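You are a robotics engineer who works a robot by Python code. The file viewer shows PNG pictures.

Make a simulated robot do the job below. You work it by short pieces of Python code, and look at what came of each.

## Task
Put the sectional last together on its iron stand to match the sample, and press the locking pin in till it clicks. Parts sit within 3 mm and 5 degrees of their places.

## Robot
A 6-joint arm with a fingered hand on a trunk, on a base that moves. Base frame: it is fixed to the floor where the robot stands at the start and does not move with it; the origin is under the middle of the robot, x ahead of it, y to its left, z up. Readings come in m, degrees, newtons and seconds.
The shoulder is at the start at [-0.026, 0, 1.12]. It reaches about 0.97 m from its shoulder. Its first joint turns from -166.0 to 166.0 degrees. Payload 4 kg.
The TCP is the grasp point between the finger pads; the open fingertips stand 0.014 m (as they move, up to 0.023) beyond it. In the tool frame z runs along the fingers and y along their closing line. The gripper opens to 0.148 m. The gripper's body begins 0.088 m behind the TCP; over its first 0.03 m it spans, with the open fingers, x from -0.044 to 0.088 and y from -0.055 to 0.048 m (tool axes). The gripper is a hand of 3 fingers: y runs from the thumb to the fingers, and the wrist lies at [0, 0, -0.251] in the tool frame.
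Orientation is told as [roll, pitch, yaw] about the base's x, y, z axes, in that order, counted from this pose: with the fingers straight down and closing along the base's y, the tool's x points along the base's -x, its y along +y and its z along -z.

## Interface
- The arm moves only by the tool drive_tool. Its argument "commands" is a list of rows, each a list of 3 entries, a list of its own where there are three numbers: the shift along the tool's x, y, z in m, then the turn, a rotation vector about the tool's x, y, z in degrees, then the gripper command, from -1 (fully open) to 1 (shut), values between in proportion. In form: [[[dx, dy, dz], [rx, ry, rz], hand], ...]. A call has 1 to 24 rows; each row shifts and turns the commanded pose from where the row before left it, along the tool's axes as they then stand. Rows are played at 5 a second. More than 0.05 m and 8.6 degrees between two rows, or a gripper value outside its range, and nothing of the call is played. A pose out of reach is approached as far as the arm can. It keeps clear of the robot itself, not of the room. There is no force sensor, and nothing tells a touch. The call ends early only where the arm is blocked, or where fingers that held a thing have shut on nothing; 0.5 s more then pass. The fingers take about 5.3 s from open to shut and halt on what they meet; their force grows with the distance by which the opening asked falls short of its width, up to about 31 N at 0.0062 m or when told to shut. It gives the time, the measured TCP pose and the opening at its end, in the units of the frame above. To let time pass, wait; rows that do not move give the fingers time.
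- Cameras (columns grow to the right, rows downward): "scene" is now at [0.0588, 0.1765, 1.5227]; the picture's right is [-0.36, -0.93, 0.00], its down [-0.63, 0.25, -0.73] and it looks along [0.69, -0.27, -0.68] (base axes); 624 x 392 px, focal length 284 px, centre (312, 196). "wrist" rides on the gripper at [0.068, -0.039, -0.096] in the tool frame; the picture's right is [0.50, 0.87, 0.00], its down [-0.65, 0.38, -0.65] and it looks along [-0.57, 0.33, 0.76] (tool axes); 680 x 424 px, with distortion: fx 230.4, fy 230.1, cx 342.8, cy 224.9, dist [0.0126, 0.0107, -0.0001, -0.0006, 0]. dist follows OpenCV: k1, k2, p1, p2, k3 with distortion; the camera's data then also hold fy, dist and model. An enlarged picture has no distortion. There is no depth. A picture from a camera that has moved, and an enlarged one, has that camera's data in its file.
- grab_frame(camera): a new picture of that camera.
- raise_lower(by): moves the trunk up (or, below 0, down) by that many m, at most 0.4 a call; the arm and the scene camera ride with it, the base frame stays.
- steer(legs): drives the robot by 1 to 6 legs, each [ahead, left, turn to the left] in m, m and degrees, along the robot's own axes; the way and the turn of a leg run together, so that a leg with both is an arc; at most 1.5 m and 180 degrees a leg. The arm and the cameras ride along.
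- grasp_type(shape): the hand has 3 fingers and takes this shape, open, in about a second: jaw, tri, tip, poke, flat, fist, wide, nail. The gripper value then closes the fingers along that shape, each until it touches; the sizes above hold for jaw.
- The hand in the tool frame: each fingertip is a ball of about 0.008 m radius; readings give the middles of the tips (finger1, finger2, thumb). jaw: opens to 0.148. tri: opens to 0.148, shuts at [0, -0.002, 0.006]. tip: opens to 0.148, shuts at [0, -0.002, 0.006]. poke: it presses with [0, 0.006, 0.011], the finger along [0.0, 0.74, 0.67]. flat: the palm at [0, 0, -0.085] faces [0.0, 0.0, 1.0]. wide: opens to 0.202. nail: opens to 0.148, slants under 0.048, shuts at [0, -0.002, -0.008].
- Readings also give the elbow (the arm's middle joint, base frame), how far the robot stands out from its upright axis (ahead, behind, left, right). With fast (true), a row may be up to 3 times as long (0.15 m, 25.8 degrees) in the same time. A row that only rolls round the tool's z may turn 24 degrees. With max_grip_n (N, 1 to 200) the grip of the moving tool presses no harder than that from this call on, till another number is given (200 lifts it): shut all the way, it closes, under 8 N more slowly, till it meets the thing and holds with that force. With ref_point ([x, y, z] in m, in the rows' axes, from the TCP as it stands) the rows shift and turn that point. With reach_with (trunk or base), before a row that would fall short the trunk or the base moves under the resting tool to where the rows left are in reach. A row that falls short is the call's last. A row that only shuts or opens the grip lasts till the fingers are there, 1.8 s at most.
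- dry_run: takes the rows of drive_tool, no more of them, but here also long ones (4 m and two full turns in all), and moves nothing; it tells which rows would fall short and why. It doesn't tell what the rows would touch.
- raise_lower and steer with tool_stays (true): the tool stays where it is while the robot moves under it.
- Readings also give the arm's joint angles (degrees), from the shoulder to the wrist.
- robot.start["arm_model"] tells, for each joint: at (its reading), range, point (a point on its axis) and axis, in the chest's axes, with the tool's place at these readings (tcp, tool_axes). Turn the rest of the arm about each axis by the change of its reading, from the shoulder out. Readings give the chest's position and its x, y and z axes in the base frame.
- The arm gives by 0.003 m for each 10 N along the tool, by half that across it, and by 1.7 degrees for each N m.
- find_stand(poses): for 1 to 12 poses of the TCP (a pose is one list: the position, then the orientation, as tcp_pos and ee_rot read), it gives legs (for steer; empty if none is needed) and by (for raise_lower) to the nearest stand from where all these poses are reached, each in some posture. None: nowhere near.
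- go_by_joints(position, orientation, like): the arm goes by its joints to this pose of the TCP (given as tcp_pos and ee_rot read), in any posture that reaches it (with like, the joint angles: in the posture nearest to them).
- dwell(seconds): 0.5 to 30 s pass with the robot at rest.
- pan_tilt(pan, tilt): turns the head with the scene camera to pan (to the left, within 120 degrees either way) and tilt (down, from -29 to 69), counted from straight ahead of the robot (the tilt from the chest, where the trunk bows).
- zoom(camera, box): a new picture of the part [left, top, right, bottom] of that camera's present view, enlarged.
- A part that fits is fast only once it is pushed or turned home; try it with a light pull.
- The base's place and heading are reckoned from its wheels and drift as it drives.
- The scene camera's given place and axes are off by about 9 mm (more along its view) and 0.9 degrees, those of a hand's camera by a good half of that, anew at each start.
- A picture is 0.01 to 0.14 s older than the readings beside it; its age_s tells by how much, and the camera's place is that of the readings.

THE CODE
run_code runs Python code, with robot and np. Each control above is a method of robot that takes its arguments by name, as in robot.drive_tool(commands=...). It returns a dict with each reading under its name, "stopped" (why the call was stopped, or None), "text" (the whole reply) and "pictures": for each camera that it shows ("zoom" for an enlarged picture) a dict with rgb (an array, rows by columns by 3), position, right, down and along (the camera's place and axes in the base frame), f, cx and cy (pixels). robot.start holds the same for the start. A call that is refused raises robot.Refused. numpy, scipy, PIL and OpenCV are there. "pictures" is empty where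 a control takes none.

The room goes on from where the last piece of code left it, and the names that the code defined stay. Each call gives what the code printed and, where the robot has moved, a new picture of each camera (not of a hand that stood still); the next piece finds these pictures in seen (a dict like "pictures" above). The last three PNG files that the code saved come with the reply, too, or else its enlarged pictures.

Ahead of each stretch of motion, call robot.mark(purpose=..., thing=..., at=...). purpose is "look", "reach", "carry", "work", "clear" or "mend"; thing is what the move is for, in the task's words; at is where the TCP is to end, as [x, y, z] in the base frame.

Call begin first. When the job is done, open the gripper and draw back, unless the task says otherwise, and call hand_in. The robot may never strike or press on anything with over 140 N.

Request:
begin()

```text
The code runs in /workdir/runs/start0.
clock: 0.0
tcp_pos: [0.2919, -0.2891, 1.1614]
ee_rot: [0.0, -0.1, 0.0]
opening: 0.1479
shape: jaw
fingertips: [[0.0711, 0.0416, 0.0063], [-0.0712, 0.0415, 0.0062], [0.0002, -0.0816, 0.0058]]
joint angles: [46.4, 2.4, 0.0, 100.4, 6.0, 71.8, -138.0]
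elbow: [0.0615, -0.0387, 1.4839]
trunk travel left (down, up): [-0.27, 0.046]
robot x, y, heading: [0.001, -0.0017, 0.0]
stands out: [0.375, 0.281, 0.358, 0.38]
chest position: [-0.0547, 0.0004, 1.1247]
chest axes: [[0.9906, 0.0, -0.1369], [0.0, 1.0, 0.0], [0.1369, 0.0, 0.9906]]
head pan, tilt: [-21.2, 42.7]
at 0 s; pictures: scene, wrist
```

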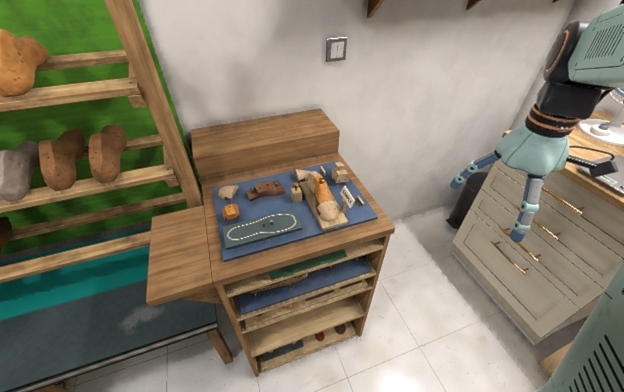

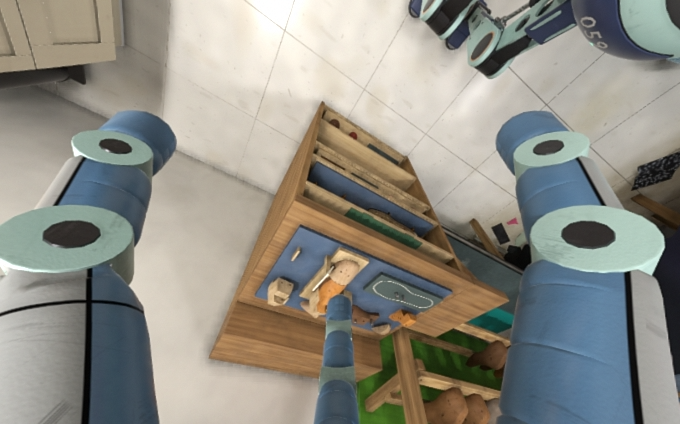

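```python
from PIL import Image
import cv2
print(robot.start.keys())
print(robot.start['arm_model'])
def save(p,name):
    Image.fromarray(p['rgb']).save(name)
z1=robot.zoom(camera='scene',box=[205,150,385,263])['pictures']['zoom']
print({k:v for k,v in z1.items() if k!='rgb'}, z1['rgb'].shape)
save(z1,'a.png')
z2=robot.zoom(camera='scene',box=[210,170,310,250])['pictures']['zoom']
save(z2,'b.png')
z3=robot.zoom(camera='scene',box=[280,155,380,235])['pictures']['zoom']
save(z3,'c.png')
```

```text
dict_keys(['stopped', 'text', 'clock', 'tcp_pos', 'ee_rot', 'opening', 'shape', 'fingertips', 'joint angles', 'elbow', 'trunk travel left (down, up)', 'robot x, y, heading', 'stands out', 'chest position', 'chest axes', 'head pan, tilt', 'pictures', 'arm_model'])
{'at': [46.37, 2.41, 0.0, 100.36, 6.0, 71.85, -137.98], 'range': [[-164.0, 164.0], [-84.0, 118.0], [0.0, 0.0], [2.0, 147.0], [-164.0, 164.0], [-115.0, 115.0], [-172.0, 172.0]], 'point': [[0.03, 0.0, -0.1675], [0.03, 0.0, 0.0], [0.0333, -0.0034, 0.1122], [0.0671, -0.0389, 0.3725], [0.1473, -0.1231, 0.3851], [0.3054, -0.289, 0.3331], [0.3151, -0.289, 0.2638]], 'axis': [[0.0, 0.0, -1.0], [0.7238, 0.69, 0.0], [0.0, 0.0, 0.0], [0.7238, 0.69, 0.0], [0.6729, -0.7059, -0.2211], [0.7358, 0.6695, 0.102], [0.1374, -0.0001, -0.9905]], 'slides': [False, False, False, False, False, False, False], 'tcp': [0.3399, -0.289, 0.0848], 'tool_axes': [[-0.9905, -0.0001, -0.1374], [-0.0001, 1.0, -0.0001], [0.1374, -0.0001, -0.9905]]}
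{'position': array([0.0588, 0.1765, 1.5227]), 'right': array([-0.3619, -0.9322,  0.    ]), 'down': array([-0.6321,  0.2454, -0.735 ]), 'along': array([ 0.6852, -0.266 , -0.6781]), 'f': 985.3, 'cx': 370.9, 'cy': 159.6, 'age_s': 0.014} (392, 624, 3)
at 0 s; pictures: a.png, b.png, c.png
```

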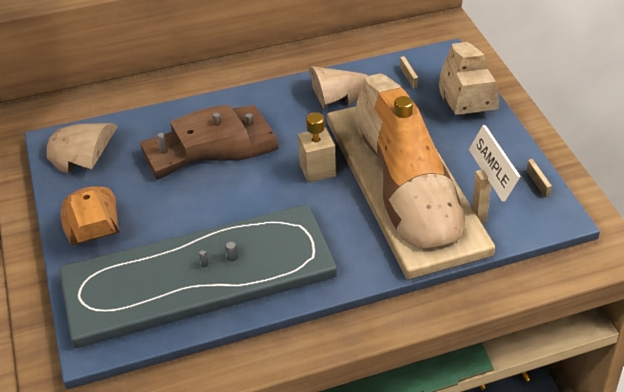

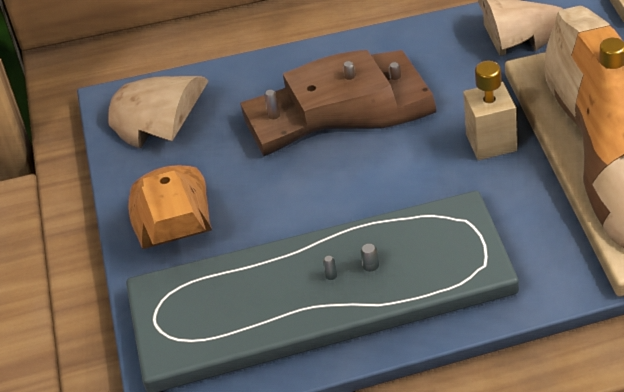

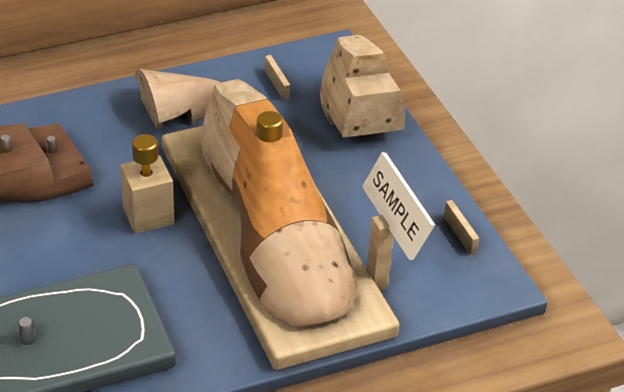

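```python
def zm(cam,cx,cy,w,name=None):
    H,W=(392,624) if cam=='scene' else (424,680)
    h=w*H/W
    p=robot.zoom(camera=cam,box=[cx-w/2,cy-h/2,cx+w/2,cy+h/2])['pictures']['zoom']
    if name: save(p,name)
    return p
def mosaic(ps,name,cols=2):
    ims=[p['rgb'] if isinstance(p,dict) else p for p in ps]
    while len(ims)%cols: ims.append(np.zeros_like(ims[0]))
    Image.fromarray(np.vstack([np.hstack(ims[i:i+cols]) for i in range(0,len(ims),cols)])).save(name)
S0={}
S0['toeA']=zm('scene',229,192,44)
S0['inst']=zm('scene',231,212,44)
S0['body']=zm('scene',265,190,52)
S0['toeB']=zm('scene',303,176,44)
S0['heel']=zm('scene',338,173,50)
S0['pin']=zm('scene',299,193,50)
S0['samp']=zm('scene',325,198,90)
S0['stand']=zm('scene',263,229,90)
mosaic([S0[k] for k in ['toeA','inst','body','toeB']],'a.png')
mosaic([S0[k] for k in ['heel','pin','samp','stand']],'b.png')
W0=zm('wrist',350,285,210,'c.png')
print({k:v for k,v in W0.items() if k!='rgb'})
```

```text
{'position': array([ 0.2249, -0.3277,  1.259 ]), 'right': array([-5.006e-01,  8.657e-01, -2.000e-04]), 'down': array([0.6549, 0.3788, 0.6539]), 'along': array([ 0.5662,  0.3271, -0.7566]), 'f': 746.7, 'cx': 316.5, 'cy': 17.5, 'age_s': 0.016}
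at 0 s; pictures: a.png, b.png, c.png
```

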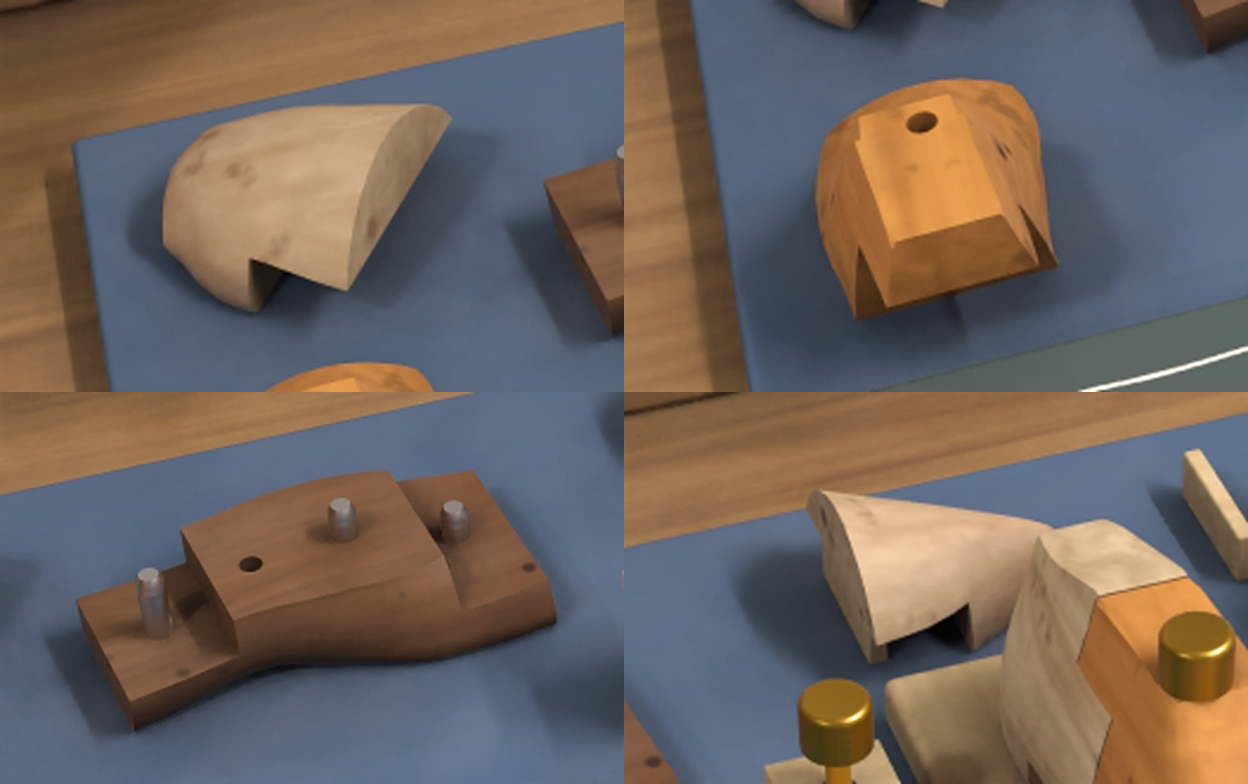

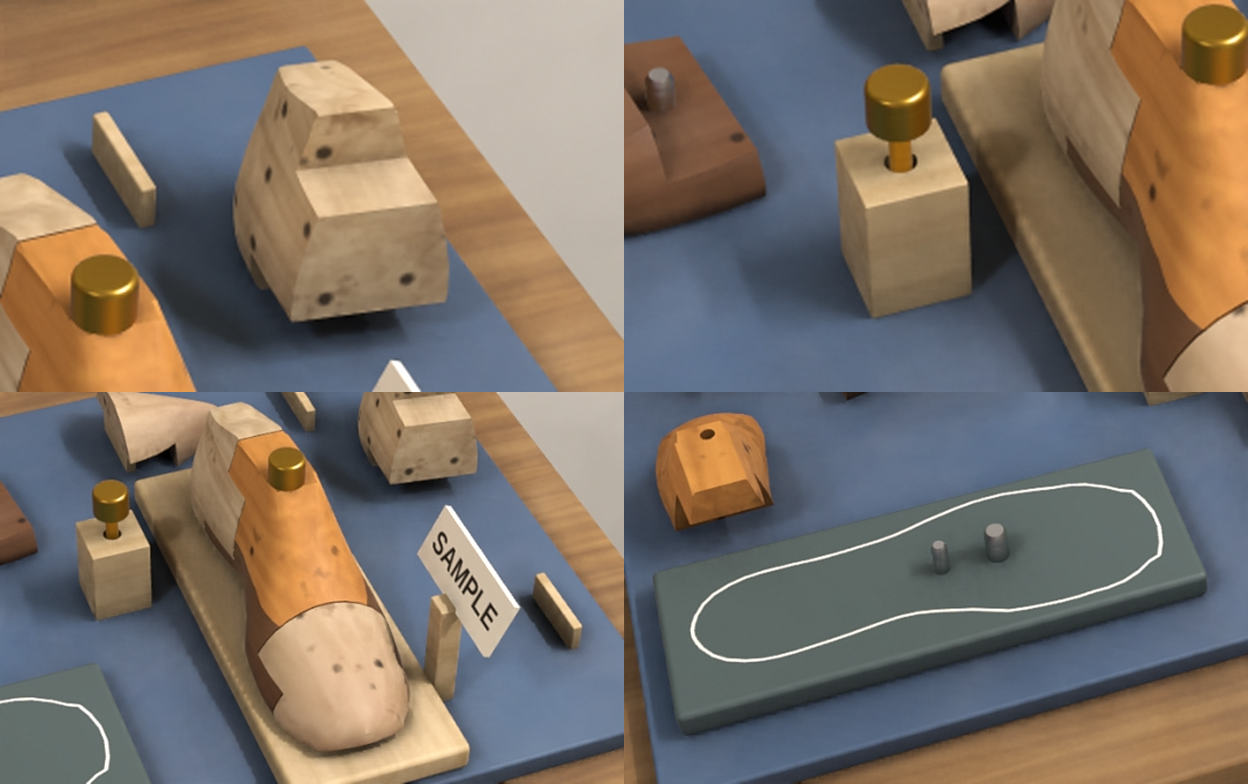

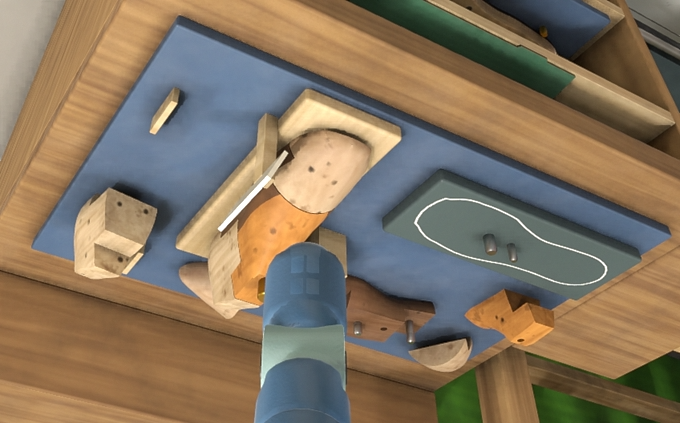

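```python
def ray(p,u,v):
    if 'dist' in p and p.get('dist') is not None:
        K=np.array([[p['f'],0,p['cx']],[0,p.get('fy',p['f']),p['cy']],[0,0,1.]])
        x,y=cv2.undistortPoints(np.array([[[u,v]]],float),K,np.array(p['dist'],float))[0,0]
    else:
        x=(u-p['cx'])/p['f']; y=(v-p['cy'])/p['f']
    d=np.array(p['right'])*x+np.array(p['down'])*y+np.array(p['along'])
    return np.array(p['position'],float),d/np.linalg.norm(d)
def tri(*obs):
    A=np.zeros((3,3));b=np.zeros(3);rs=[]
    for p,u,v in obs:
        o,d=ray(p,u,v);M=np.eye(3)-np.outer(d,d);A+=M;b+=M@o;rs.append((o,M))
    X=np.linalg.solve(A,b)
    return X,[np.linalg.norm(M@(X-o)) for o,M in rs]
def onz(p,u,v,z):
    o,d=ray(p,u,v);return o+d*(z-o[2])/d[2]
def proj(p,X):
    X=np.atleast_2d(X)-np.array(p['position'])
    c=np.stack([X@p['right'],X@p['down'],X@p['along']],1)
    if 'dist' in p and p.get('dist') is not None:
        K=np.array([[p['f'],0,p['cx']],[0,p.get('fy',p['f']),p['cy']],[0,0,1.]])
        return cv2.projectPoints(c,np.zeros(3),np.zeros(3),K,np.array(p['dist'],float))[0][:,0]
    return np.stack([p['cx']+p['f']*c[:,0]/c[:,2],p['cy']+p['f']*c[:,1]/c[:,2]],1)
np.set_printoptions(precision=4,suppress=True,linewidth=150)
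for n,a,b in [('FL',(64,381),(671,232)),('FR',(598,233),(180,16)),('big peg',(231,245),(490,251)),('small peg',(203,253),(514,259)),('body heel peg',(161,135),(411,340)),('body toe peg',(249,115),(358,333)),('inst hole',(86,197),(520,341))]:
    print(n,tri((z1,*a),(W0,*b)))
W1=zm('wrist',405,318,60); W2=zm('wrist',382,328,60);W3=zm('wrist',281,291,60);W4=zm('wrist',332,283,110)
mosaic([W1,W2,W3,W4],'a.png')
```

```text
FL (array([0.5661, 0.2373, 0.8772]), [np.float64(0.004144665239668353), np.float64(0.004144665239668498)])
FR (array([ 0.5612, -0.2405,  0.865 ]), [np.float64(0.003716603100923685), np.float64(0.003716603100923531)])
big peg (array([0.6338, 0.0816, 0.9061]), [np.float64(0.006201514287021341), np.float64(0.006201514287021395)])
small peg (array([0.6325, 0.1061, 0.9071]), [np.float64(0.006035161077956186), np.float64(0.006035161077956065)])
body heel peg (array([0.7879, 0.1066, 0.9123]), [np.float64(0.006111343878297964), np.float64(0.0061113438782980254)])
body toe peg (array([0.758 , 0.0267, 0.9371]), [np.float64(0.006886854893111643), np.float64(0.0068868548931113795)])
inst hole (array([0.723 , 0.1862, 0.9201]), [np.float64(0.007255412827693725), np.float64(0.007255412827693341)])
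at 0 s; pictures: a.png
```

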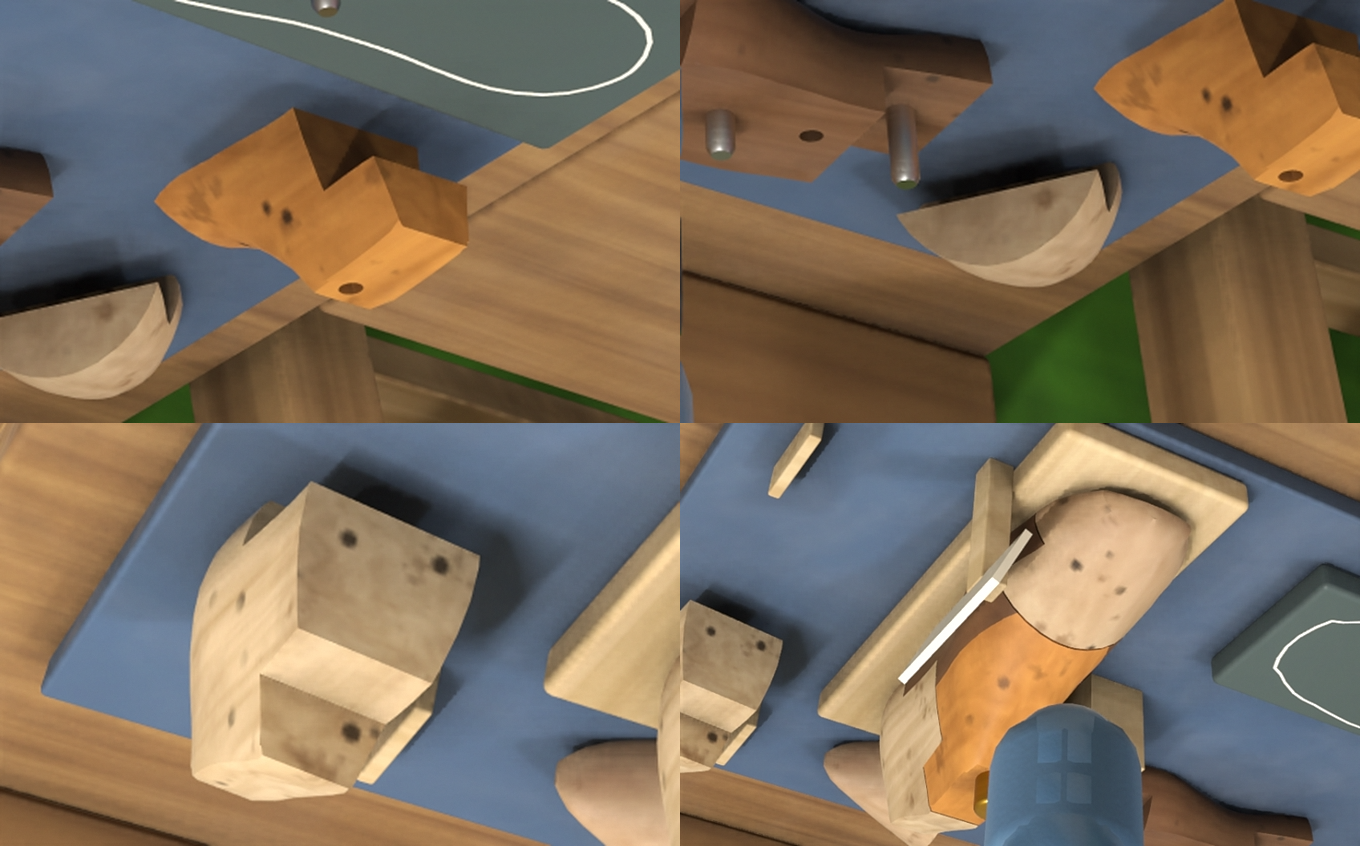

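```python
sc0=robot.start['pictures']['scene']; wr0=robot.start['pictures']['wrist']
print({k:v for k,v in wr0.items() if k!='rgb'})
for n,uv in [('benchFL',(213,285)),('benchFR',(395,226)),('wingFL',(147,302)),('wingFR',(213,285))]:
    print(n,onz(sc0,*uv,0.86))
for n,uv in [('footL',(257,376)),('footR',(361,336))]:
    print(n,onz(sc0,*uv,0.0))
def topview(p,z,x0,x1,y0,y1,res=0.0005):
    xs=np.arange(x1,x0,-res); ys=np.arange(y1,y0,-res)
    X,Y=np.meshgrid(xs,ys,indexing='ij')
    uv=proj(p,np.stack([X.ravel(),Y.ravel(),np.full(X.size,z)],1)).astype(np.float32)
    return cv2.remap(p['rgb'],uv[:,0].reshape(X.shape),uv[:,1].reshape(X.shape),cv2.INTER_CUBIC)
Image.fromarray(topview(z1,0.885,0.5,0.92,-0.3,0.3)).save('a.png')
poses=[[0.78,0.06,0.90,0,0,-90],[0.63,0.10,0.91,0,0,-90],[0.82,0.18,0.89,0,0,0],[0.77,-0.2,0.92,0,0,0],[0.71,0.19,0.9,0,0,0],[0.70,-0.02,0.94,0,0,0],[0.63,0.1,1.05,0,0,-90]]
r=robot.find_stand(poses=poses);print(r['text'])
```

```text
{'position': array([ 0.2249, -0.3277,  1.259 ]), 'right': array([-0.5006,  0.8657, -0.0002]), 'down': array([0.6549, 0.3788, 0.6539]), 'along': array([ 0.5662,  0.3271, -0.7566]), 'f': 230.4, 'cx': 342.8, 'cy': 224.9, 'fy': 230.1, 'dist': array([ 0.0126,  0.0107, -0.0001, -0.0006,  0.    ]), 'model': 'radial', 'age_s': 0.016}
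benchFL [0.5063 0.2754 0.86  ]
benchFR [ 0.5085 -0.2728  0.86  ]
wingFL [0.5178 0.4317 0.86  ]
wingFR [0.5063 0.2754 0.86  ]
footL [0.5313 0.2695 0.    ]
footR [ 0.5147 -0.2712  0.    ]
legs: [[0.225, 0.0, 0.0]]
by: 0.0
at 0 s; pictures: scene, wrist, a.png
```

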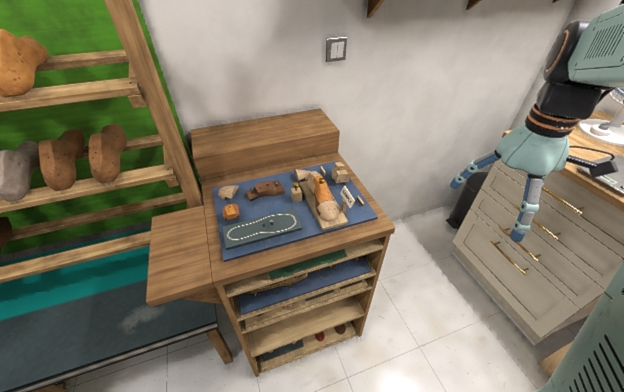

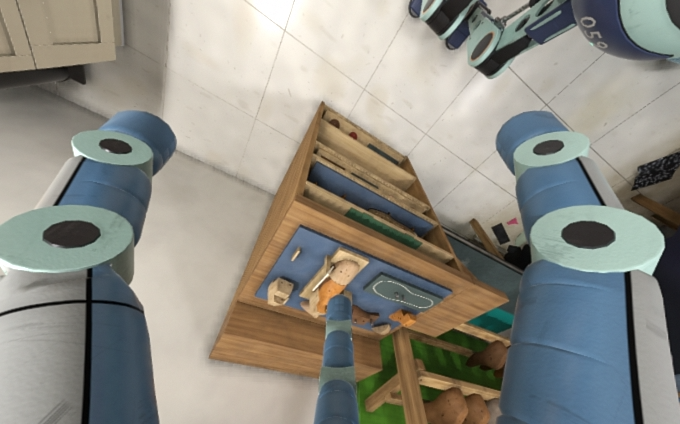

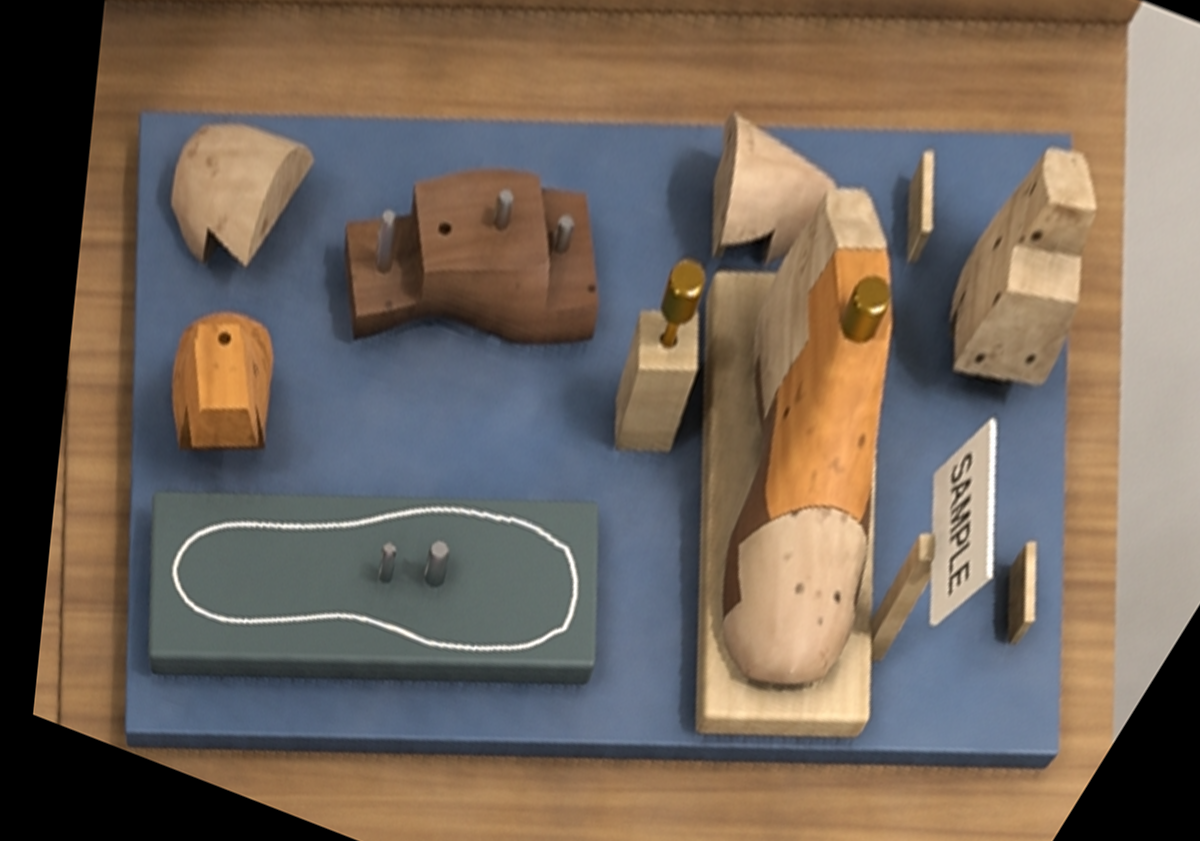

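```python
H0=zm('scene',520,175,208,'a.png')
f=robot.grab_frame(camera='wrist')['pictures']['wrist']
Image.fromarray(f['rgb']).resize((1360,848),Image.LANCZOS).save('b.png')
zm('wrist',540,80,256,'c.png');
```

```text
at 0 s; pictures: a.png, b.png, c.png
```

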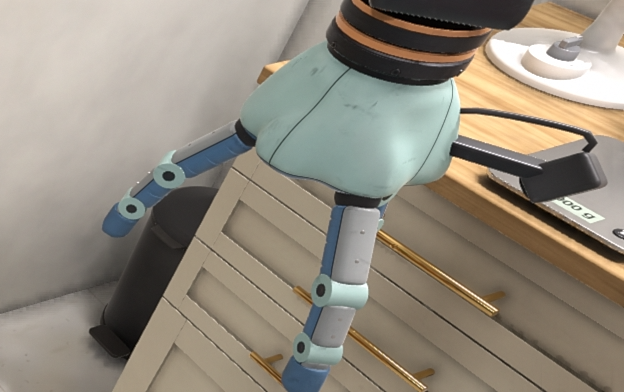

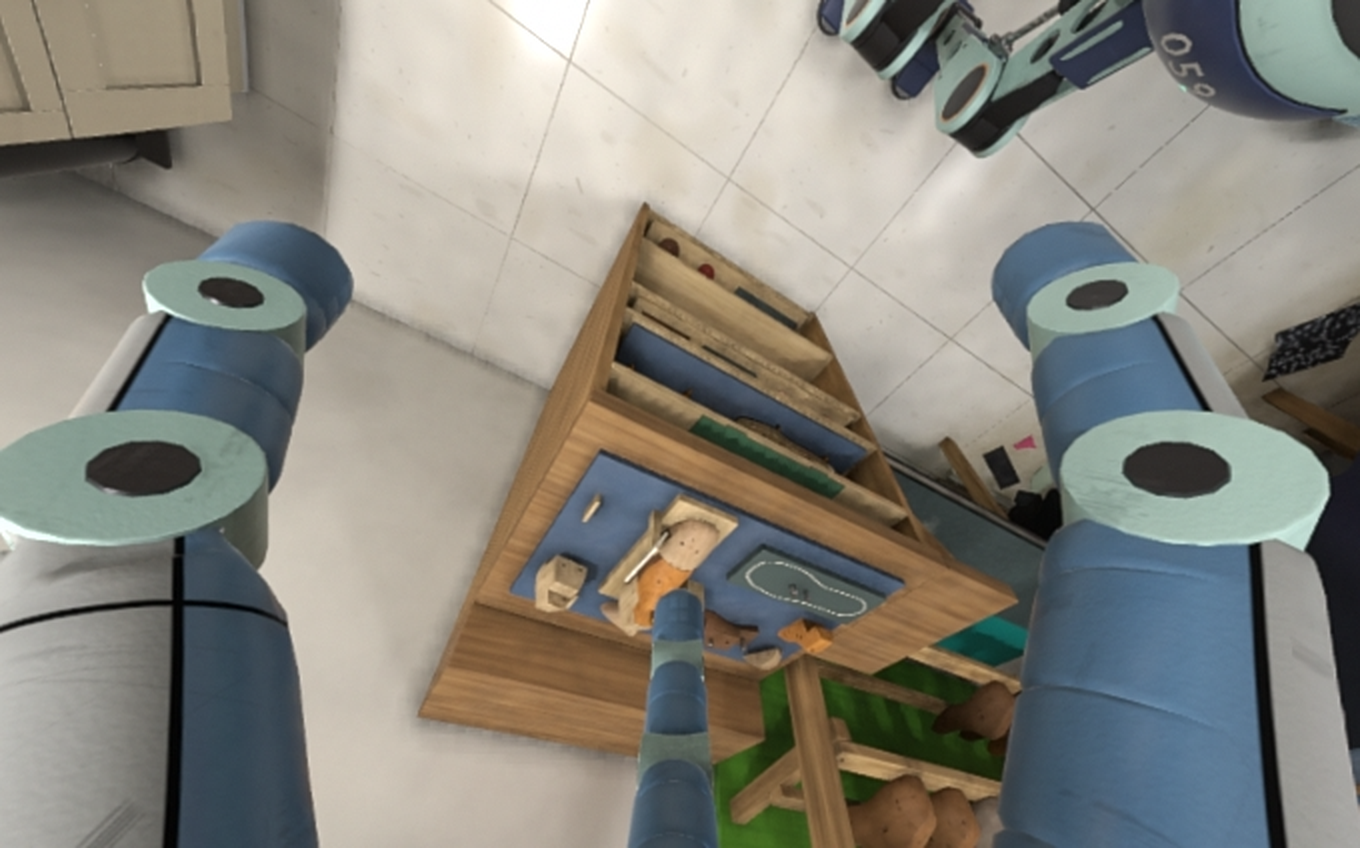

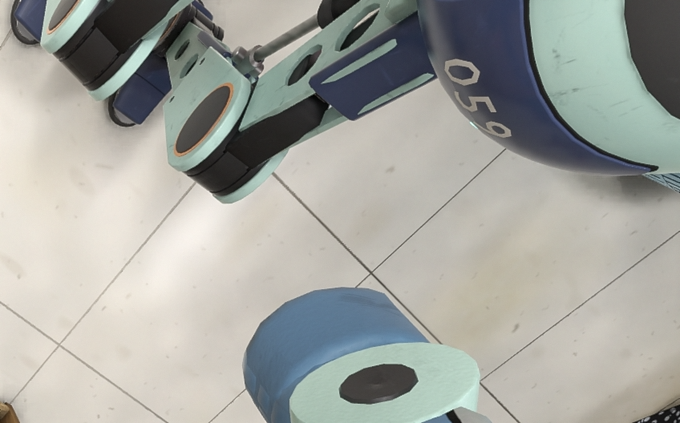

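```python
for z in (0,0.1,0.2,0.3,0.4,0.5,0.6,0.8,0.9):
    print(z,onz(wr0,490,78,z),onz(wr0,452,49,z),onz(wr0,412,17,z),onz(wr0,600,50,z),onz(wr0,640,60,z))
from scipy.spatial.transform import Rotation as Rot
from scipy.optimize import least_squares
AM=robot.start['arm_model']
R0=np.diag([-1.,1,-1])
def Rof(rpy): return Rot.from_euler('xyz',rpy,degrees=True).as_matrix()@R0
def rpyof(R): return Rot.from_matrix(R@R0.T).as_euler('xyz',degrees=True)
def fk(q,st):
    R=np.eye(3);t=np.zeros(3)
    for i in range(7):
        a=np.array(AM['axis'][i]);
        if np.linalg.norm(a)<.5: continue
        Ri=Rot.from_rotvec(a/np.linalg.norm(a)*np.radians(q[i]-AM['at'][i])).as_matrix();p=np.array(AM['point'][i])
        t=t+R@(p-Ri@p);R=R@Ri
    P=R@np.array(AM['tcp'])+t;Rt=R@np.array(AM['tool_axes']).T
    C=np.array(st['chest axes']).T
    return C@P+np.array(st['chest position']),C@Rt
def ik(P,R,st,q0):
    idx=[0,1,3,4,5,6]
    def res(x):
        q=np.zeros(7);q[idx]=x;p,r=fk(q,st)
        return np.r_[(p-P)*5,Rot.from_matrix(r@R.T).as_rotvec()]
    s=least_squares(res,np.array(q0,float)[idx]);q=np.zeros(7);q[idx]=s.x
    return q,np.linalg.norm(s.fun)
st=robot.start
print(fk(st['joint angles'],st))
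for dx in (0.18,0.2,0.22,0.25):
  st2=dict(st);st2['chest position']=np.array(st['chest position'])+[dx,0,0]
  for P in [[0.81,0.05,0.88],[0.63,0.08,0.90],[0.83,0.18,0.88],[0.79,-0.2,0.90],[0.72,0.19,0.9],[0.72,-0.02,0.94]]:
    print(dx,P,*ik(np.array(P),Rof([0,0,0]),st2,st['joint angles']))
```

```text
0 [0.0521 0.3558 0.    ] [ 0.0633  0.1224 -0.    ] [ 0.0721 -0.0951  0.    ] [-0.2266  0.6696  0.    ] [-0.2832  0.8532  0.    ]
0.1 [0.0658 0.3015 0.1   ] [0.0762 0.0866 0.1   ] [ 0.0842 -0.1136  0.1   ] [-0.1907  0.5904  0.1   ] [-0.2429  0.7594  0.1   ]
0.2 [0.0795 0.2472 0.2   ] [0.089  0.0509 0.2   ] [ 0.0963 -0.1321  0.2   ] [-0.1549  0.5111  0.2   ] [-0.2025  0.6656  0.2   ]
0.3 [0.0933 0.193  0.3   ] [0.1018 0.0151 0.3   ] [ 0.1085 -0.1505  0.3   ] [-0.119   0.4319  0.3   ] [-0.1621  0.5718  0.3   ]
0.4 [0.107  0.1387 0.4   ] [ 0.1147 -0.0206  0.4   ] [ 0.1206 -0.169   0.4   ] [-0.0831  0.3527  0.4   ] [-0.1218  0.478   0.4   ]
0.5 [0.1207 0.0844 0.5   ] [ 0.1275 -0.0564  0.5   ] [ 0.1328 -0.1875  0.5   ] [-0.0473  0.2735  0.5   ] [-0.0814  0.3842  0.5   ]
0.6 [0.1344 0.0301 0.6   ] [ 0.1403 -0.0921  0.6   ] [ 0.1449 -0.206   0.6   ] [-0.0114  0.1943  0.6   ] [-0.0411  0.2904  0.6   ]
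0.8 [ 0.1619 -0.0785  0.8   ] [ 0.166  -0.1636  0.8   ] [ 0.1692 -0.2429  0.8   ] [0.0603 0.0359 0.8   ] [0.0397 0.1028 0.8   ]
0.9 [ 0.1756 -0.1328  0.9   ] [ 0.1788 -0.1994  0.9   ] [ 0.1813 -0.2614  0.9   ] [ 0.0962 -0.0433  0.9   ] [0.08  0.009 0.9  ]
(array([ 0.2934, -0.2888,  1.162 ]), array([[-1.    ,  0.0001,  0.0007],
       [ 0.0001,  1.    , -0.0004],
       [-0.0007, -0.0004, -1.    ]]))
0.18 [0.81, 0.05, 0.88] [ -4.3798  51.633    0.      61.8485  -0.7054  58.6727 -85.2968] 7.932901456582004e-08
0.18 [0.63, 0.08, 0.9] [ -9.684   27.1447   0.     108.5851  -2.2218  36.5311 -78.6232] 4.8347534963566816e-11
0.18 [0.83, 0.18, 0.88] [-15.0638  61.1104   0.      42.6207  -2.1928  68.6799 -74.2758] 3.941999858149878e-08
0.18 [0.79, -0.2, 0.9] [  17.7814   52.0587    0.       58.0981    2.7007   62.3705 -108.8798] 1.712028219705286e-13
0.18 [0.72, 0.19, 0.9] [-18.8426  40.8772   0.      81.138   -3.2855  50.5774 -69.2373] 5.97493437034035e-12
0.18 [0.72, -0.02, 0.94] [  2.1248  32.8965   0.      88.3699   0.3707  50.8692 -92.3415] 3.152454391955079e-08
0.2 [0.81, 0.05, 0.88] [ -4.5175  48.2576   0.      68.8963  -0.7584  55.0021 -85.0924] 1.4254874436952346e-08
0.2 [0.63, 0.08, 0.9] [-10.1049  25.1343   0.     112.7036  -2.4392  34.4364 -77.9796] 2.675007638024227e-08
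0.2 [0.83, 0.18, 0.88] [-15.5029  56.3097   0.      52.6443  -2.3478  63.4777 -73.5893] 3.0094466370306765e-10
0.2 [0.79, -0.2, 0.9] [  18.3252   48.5839    0.       65.2863    2.8838   58.6861 -109.6662] 4.5725228311624607e-08
0.2 [0.72, 0.19, 0.9] [-19.4877  38.4041   0.      86.2602  -3.5297  47.965  -68.3199] 2.4122066555438295e-12
0.2 [0.72, -0.02, 0.94] [  2.2041  30.3268   0.      93.3257   0.3986  48.4835 -92.4505] 1.2117577811575771e-08
0.22 [0.81, 0.05, 0.88] [ -4.6642  45.2353   0.      75.2193  -0.817   51.7036 -84.8759] 4.5223727128278355e-09
0.22 [0.63, 0.08, 0.9] [-10.5636  23.1849   0.     116.6975  -2.689   32.4074 -77.2664] 7.848020814760581e-12
0.22 [0.83, 0.18, 0.88] [-15.9677  52.4633   0.      60.6939  -2.5145  59.2966 -72.8929] 3.936454109238248e-10
0.22 [0.79, -0.2, 0.9] [  18.9021   45.5088    0.       71.6496    3.0833   55.4294 -110.4899] 5.7678123278012174e-09
0.22 [0.72, 0.19, 0.9] [-20.1767  36.0811   0.      91.0772  -3.7995  45.5116 -67.3365] 1.0387552853228342e-12
0.22 [0.72, -0.02, 0.94] [  2.2896  27.8622   0.      98.0408   0.4296  46.2337 -92.5682] 5.103114185255871e-09
0.25 [0.81, 0.05, 0.88] [ -4.9028  41.1635   0.      83.7616  -0.9175  47.2365 -84.5231] 1.23681219314507e-09
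0.25 [0.63, 0.08, 0.9] [-11.3345  20.3611   0.     122.4847  -3.14    29.4722 -76.0388] 2.4012011588516024e-08
0.25 [0.83, 0.18, 0.88] [-16.718   47.6442   0.      70.8128  -2.7931  54.0336 -71.792 ] 2.4582326240345676e-11
0.25 [0.79, -0.2, 0.9] [  19.836    41.4066    0.       80.1453    3.4184   51.0892 -111.8152] 3.494628587417143e-10
0.25 [0.72, 0.19, 0.9] [-21.3021  32.8267   0.      97.839   -4.2609  42.0742 -65.7184] 3.5277900946213525e-10
0.25 [0.72, -0.02, 0.94] [  2.4309  24.3198   0.     104.7435   0.4827  43.0744 -92.7638] 2.053779728245023e-09
at 0 s; pictures: none, as the robot has not moved
```

```python
robot.mark(purpose='reach',thing='middle section of the last',at=[0.502,-0.289,1.161])
r=robot.steer(legs=[[0.21,0,0]])
print(r['text'])
```

```text
clock: 2.0
tcp_pos: [0.5064, -0.2868, 1.1624]
ee_rot: [0.0, -0.1, 0.1]
opening: 0.1479
shape: jaw
fingertips: [[0.0711, 0.0416, 0.0063], [-0.0712, 0.0415, 0.0062], [0.0002, -0.0816, 0.0058]]
joint angles: [46.4, 2.4, 0.0, 100.4, 6.0, 71.8, -138.0]
elbow: [0.2761, -0.0378, 1.4844]
trunk travel left (down, up): [-0.27, 0.046]
robot x, y, heading: [0.2159, -0.0, -0.1]
stands out: [0.376, 0.281, 0.358, 0.38]
chest position: [0.1586, 0.0005, 1.1243]
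chest axes: [[0.9905, 0.0011, -0.1376], [-0.0011, 1.0, 0.0], [0.1376, 0.0001, 0.9905]]
head pan, tilt: [-21.2, 42.7]
at 2 s; pictures: scene, wrist
```

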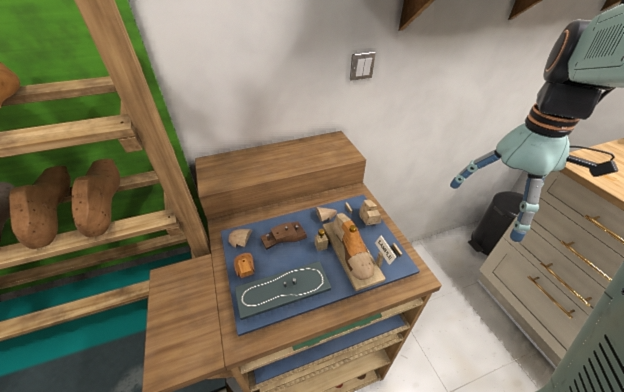

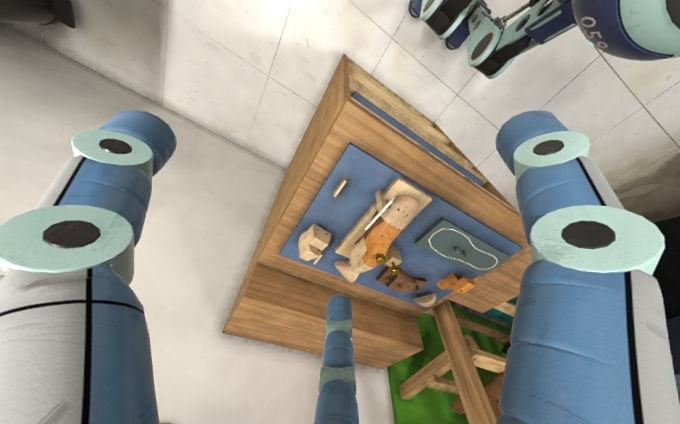

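```python
import time,pickle
def big(cam,box,sc=6.0):
    H,W=(392,624) if cam=='scene' else (424,680)
    f0,cx0,cy0=(284.2,312,196) if cam=='scene' else (230.4,342.8,224.9)
    w,h=W/sc,H/sc
    l,t,rr,b=box
    nx=max(1,int(np.ceil((rr-l-4)/(w-4))));ny=max(1,int(np.ceil((b-t-4)/(h-4))))
    F=f0*sc;CX=(cx0-l)*sc;CY=(cy0-t)*sc
    OW,OH=int((rr-l)*sc),int((b-t)*sc)
    acc=np.zeros((OH,OW,3),np.float32);wt=np.zeros((OH,OW),np.float32)
    ww=np.minimum.outer(np.minimum(np.arange(H)+1,H-np.arange(H)),np.minimum(np.arange(W)+1,W-np.arange(W))).clip(0,20).astype(np.float32)
    for x in (np.linspace(l,rr-w,nx) if nx>1 else [min(max(0,(l+rr-w)/2),W-w)]):
        for y in (np.linspace(t,b-h,ny) if ny>1 else [min(max(0,(t+b-h)/2),H-h)]):
            p=robot.zoom(camera=cam,box=[float(x),float(y),float(x+w),float(y+h)])['pictures']['zoom']
            s=F/p['f'];M=np.array([[s,0,CX-s*(p['cx']-.5)],[0,s,CY-s*(p['cy']-.5)]])
            a=cv2.warpAffine(p['rgb'].astype(np.float32),M,(OW,OH),flags=cv2.INTER_CUBIC,borderMode=cv2.BORDER_REPLICATE)
            k=cv2.warpAffine(ww,M,(OW,OH),flags=cv2.INTER_LINEAR)
            acc+=a*k[...,None];wt+=k
    o={k:np.array(p[k]) for k in('position','right','down','along')}
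    o.update(rgb=(acc/np.maximum(wt,1e-6)[...,None]).clip(0,255).astype(np.uint8),f=F,cx=CX,cy=CY,cam=cam)
    return o
V={}
last=r
def snap(name,cam,box,sc=6.0):
    p=big(cam,box,sc);p['st']={k:v for k,v in last.items() if k not in('pictures','text')};V[name]=p;save(p,name+'.png');return p
t=time.time()
snap('s1','scene',[215,185,425,340]);snap('w1','wrist',[270,135,530,320]);print(time.time()-t)
```

```text
9.787549257278442
at 2 s; pictures: s1.png, w1.png
```

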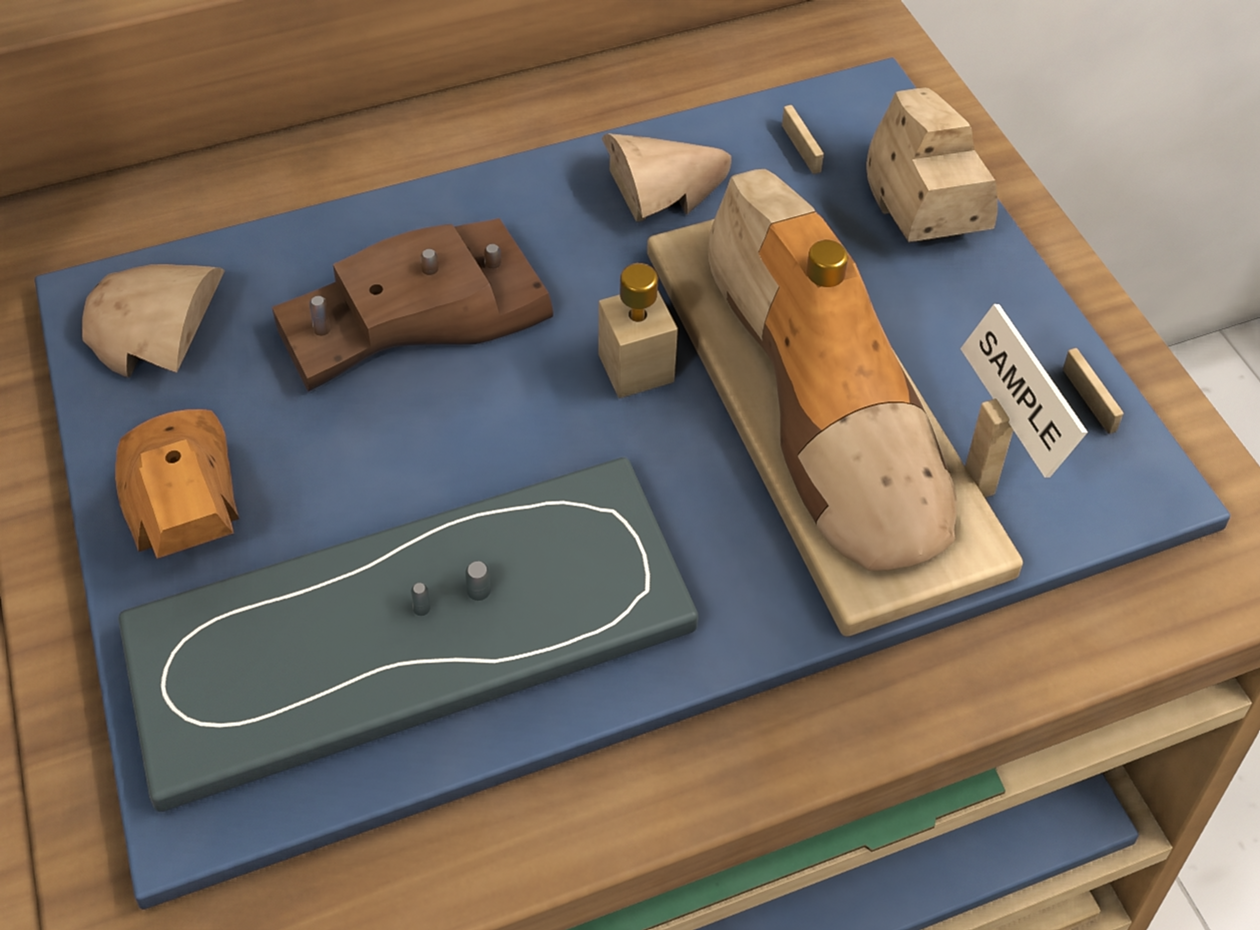

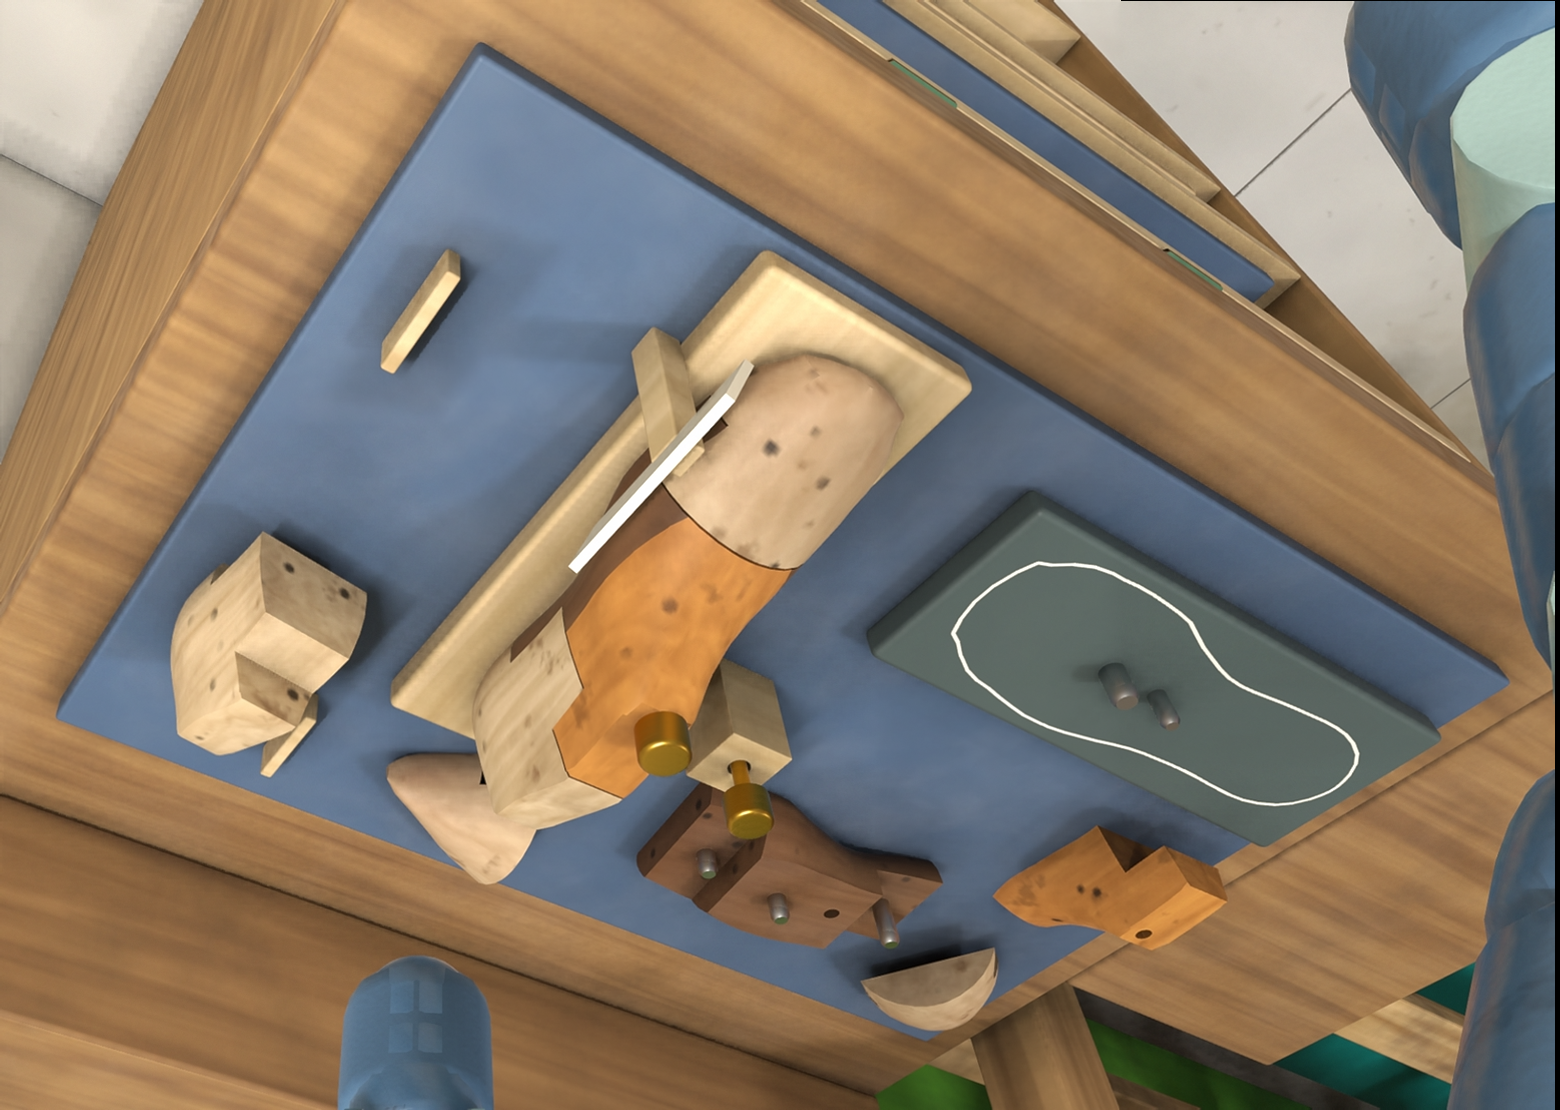

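```python
OBS={}
def add(v,**k):
    for n,uv in k.items(): OBS.setdefault(n,{})[v]=uv
add('s1',bigpeg=(477,567),smallpeg=(419,587),hpeg=(317,300),mpeg=(429,254),tpeg=(492,248),bhole=(376,290),ihole=(173.5,457),
 matFL=(139,899),matFR=(1228,516),matBR=(893,58),matBL=(36,277),pintop=(638.5,277),spintop=(827,254),
 k1=(890,480),k2=(915,487),k3=(928,472),hk1=(923,229),hk2=(974,216),hk3=(928,150),
 b_rearR=(304,378),b_stepR=(367,331),b_stepL=(333,265),b_fstepL=(454,225),b_fstepR=(487,283),
 h_botR=(909,241),h_botL=(994,228),h_ledR=(926,191),h_ledL=(995,180),h_inR=(913,159),h_inL=(975,149),h_topR=(927,132),h_topL=(971,126),
 t_L=(177,372),t_R=(223,268),i_topL=(162,529),i_topR=(219,512),i_ovR=(233,531),i_botR=(238,516))
add('w1',bigpeg=(1127,701),smallpeg=(1171,722),hpeg=(891,944),mpeg=(782,919),tpeg=(709,873),bhole=(831.5,913.5),ihole=(1143.5,934),
 matFL=(1508,683),matFR=(480,52),matBR=(57,717),matBL=(930,1040),pintop=(750,822),spintop=(664,757),
 k1=(822,484),k2=(815,432),k3=(770.5,448),hk1=(344,594),hk2=(289,568),hk3=(292,694),
 b_rearR=(942,882),b_stepR=(881,895),b_stepL=(826,947),b_fstepL=(707,912),b_fstepR=(757,864),
 h_botR=(366,592),h_botL=(264,533),h_ledR=(350,661),h_ledL=(265,612),h_inR=(320,697),h_inL=(236,652),h_topR=(297,727),h_topL=(240,698),
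 t_L=(995,948),t_R=(862,982),i_topL=(1226,900),i_topR=(1189,884),i_ovR=(1166,847),i_botR=(1101,827))
for n,o in OBS.items():
    X,e=tri(*[(V[v],*uv) for v,uv in o.items()]);print(n,X,np.round(e[0]*1000,1))
```

```text
bigpeg [0.6354 0.0844 0.9089] 4.3
smallpeg [0.6357 0.1088 0.908 ] 4.3
hpeg [0.7909 0.1092 0.9145] 6.0
mpeg [0.797  0.0531 0.917 ] 6.1
tpeg [0.8016 0.0207 0.9027] 5.9
bhole [0.794  0.0808 0.9064] 6.3
ihole [0.7245 0.1877 0.9214] 5.9
matFL [0.5682 0.2381 0.8815] 4.8
matFR [ 0.5625 -0.239   0.8665] 2.8
matBR [ 0.8804 -0.2466  0.8727] 6.7
matBL [0.8833 0.2306 0.8805] 5.9
pintop [ 0.7282 -0.0243  0.9426] 5.7
spintop [ 0.6896 -0.0951  0.9703] 5.8
k1 [ 0.6072 -0.0871  0.9179] 4.9
k2 [ 0.5995 -0.097   0.912 ] 1.2
k3 [ 0.6075 -0.1062  0.9123] 4.5
hk1 [ 0.7441 -0.1848  0.893 ] 5.6
hk2 [ 0.7381 -0.2092  0.8988] 5.4
hk3 [ 0.7625 -0.1927  0.9296] 6.4
b_rearR [0.7667 0.1241 0.8923] 5.6
b_stepR [0.7735 0.0913 0.9053] 6.7
b_stepL [0.8155 0.0957 0.9067] 5.9
b_fstepL [0.8204 0.0337 0.906 ] 6.6
b_fstepR [0.7812 0.0304 0.9058] 7.4
h_botR [ 0.7428 -0.1768  0.8888] 5.7
h_botL [ 0.7355 -0.2208  0.8886] 6.0
h_ledR [ 0.7427 -0.1808  0.9246] 6.4
h_ledL [ 0.737  -0.2158  0.9243] 6.2
h_inR [ 0.7603 -0.1832  0.9286] 6.2
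h_inL [ 0.7574 -0.2167  0.926 ] 6.1
h_topR [ 0.762  -0.1897  0.9437] 6.4
h_topL [ 0.7586 -0.2122  0.9433] 6.7
t_L [0.7893 0.1775 0.8952] 6.1
t_R [0.8428 0.1443 0.8949] 5.8
i_topL [0.6915 0.199  0.9211] 5.2
i_topR [0.6908 0.1758 0.9216] 5.4
i_ovR [0.6912 0.1724 0.9047] 5.2
i_botR [0.7123 0.1685 0.8822] 4.9
at 2 s; pictures: none, as the robot has not moved
```

```python
from scipy.spatial.transform import Slerp
from scipy.interpolate import PchipInterpolator
CMD={'P':np.array(last['tcp_pos'],float),'R':Rof(last['ee_rot']),'g':-1.0}
LOG=[]
def g_of_r(r): return float(np.clip(1-2*(2*r-0.016)/0.148,-1,1))
def brief(r):
    print('t',r['clock'],'stopped',r['stopped'],'tcp',r['tcp_pos'],'rot',r['ee_rot'],'open',r['opening'],'q',r['joint angles'])
    print(' cmd',CMD['P'],rpyof(CMD['R']),' meas-cmd mm',(np.array(r['tcp_pos'])-CMD['P'])*1000,'chest',r['chest position'])
    ft=np.array(r['fingertips']);print(' tips',ft.tolist(),'r',np.hypot(ft[:,0],ft[:,1]))
def rows_from(Ps,Rs,gs):
    P,R=CMD['P'].copy(),CMD['R'].copy();rows=[]
    for p,r_,g in zip(Ps,Rs,gs):
        rows.append([(R.T@(p-P)).tolist(),np.degrees(Rot.from_matrix(R.T@r_).as_rotvec()).tolist(),float(g)]);P,R=p,r_
    return rows
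def play(Ps,Rs,gs,**kw):
    global last
    rows=rows_from(Ps,Rs,gs)
    r=robot.drive_tool(commands=rows,**kw);last=r
    CMD.update(P=np.array(Ps[-1],float),R=np.array(Rs[-1]),g=float(gs[-1]))
    if r['stopped']: print(r['text'])
    LOG.append(({k:v for k,v in r.items() if k not in('pictures','text')},dict(CMD)))
    brief(r);return r
def plan(pts,R=None,g=None,step=0.03,rstep=7.0,n=None,rspan=(0,1),gspan=(0,1)):
    pts=np.vstack([CMD['P']]+[np.array(p,float) for p in pts])
    d=np.r_[0,np.cumsum(np.linalg.norm(np.diff(pts,axis=0),axis=1)+1e-9)]
    f=PchipInterpolator(d/d[-1],pts)
    R1=CMD['R'] if R is None else R; g1=CMD['g'] if g is None else g
    rv=Rot.from_matrix(R1@CMD['R'].T).as_rotvec();ang=np.degrees(np.linalg.norm(rv))
    if n is None: n=int(np.clip(np.ceil(1.3*max(d[-1]/step,ang/rstep/(rspan[1]-rspan[0]))),2,24))
    t=(np.arange(n)+.5)/n;v=np.minimum(1,np.minimum(t,1-t)/0.22);s=np.cumsum(v)/v.sum()
    sp=lambda a:np.clip((s-a[0])/(a[1]-a[0]),0,1)
    return list(f(np.clip(s,0,1))),[Rot.from_rotvec(rv*k).as_matrix()@CMD['R'] for k in sp(rspan)],list(CMD['g']+(g1-CMD['g'])*sp(gspan))
def move(pts,R=None,g=None,kw={},**k): return play(*plan(pts,R,g,**k),**kw)
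def snap(name,cam,box,sc=6.0):
    p=big(cam,box,sc);p['st']={k:v for k,v in last.items() if k not in('pictures','text')};p['cmd']=dict(CMD);V[name]=p;save(p,name+'.png');return p
V['s1']['cmd']=dict(CMD);V['w1']['cmd']=dict(CMD)
snap('w1f','wrist',[0,0,680,424],2.5);snap('s1h','scene',[440,100,620,250],6)
import os;os.remove('w1f.png');os.remove('s1h.png')
robot.mark(purpose='reach',thing='middle section of the last',at=[0.80,0.043,0.894])
move([[0.63,-0.15,1.095]],R=Rof([0,0,3]));
```

```text
t 4.2 stopped None tcp [0.6291, -0.1503, 1.0946] rot [-0.2, 0.3, 2.8] open 0.1479 q [20.4, 9.1, 0.0, 100.5, 2.8, 63.3, -114.2]
 cmd [ 0.63  -0.15   1.095] [0. 0. 3.]  meas-cmd mm [-0.9 -0.3 -0.4] chest [0.1582, 0.0005, 1.1242]
 tips [[0.0711, 0.0416, 0.0063], [-0.0712, 0.0415, 0.0062], [0.0002, -0.0816, 0.0058]] r [0.0824 0.0824 0.0816]
at 4 s; pictures: scene, wrist, 055_zoom.png, 056_zoom.png, 057_zoom.png
```

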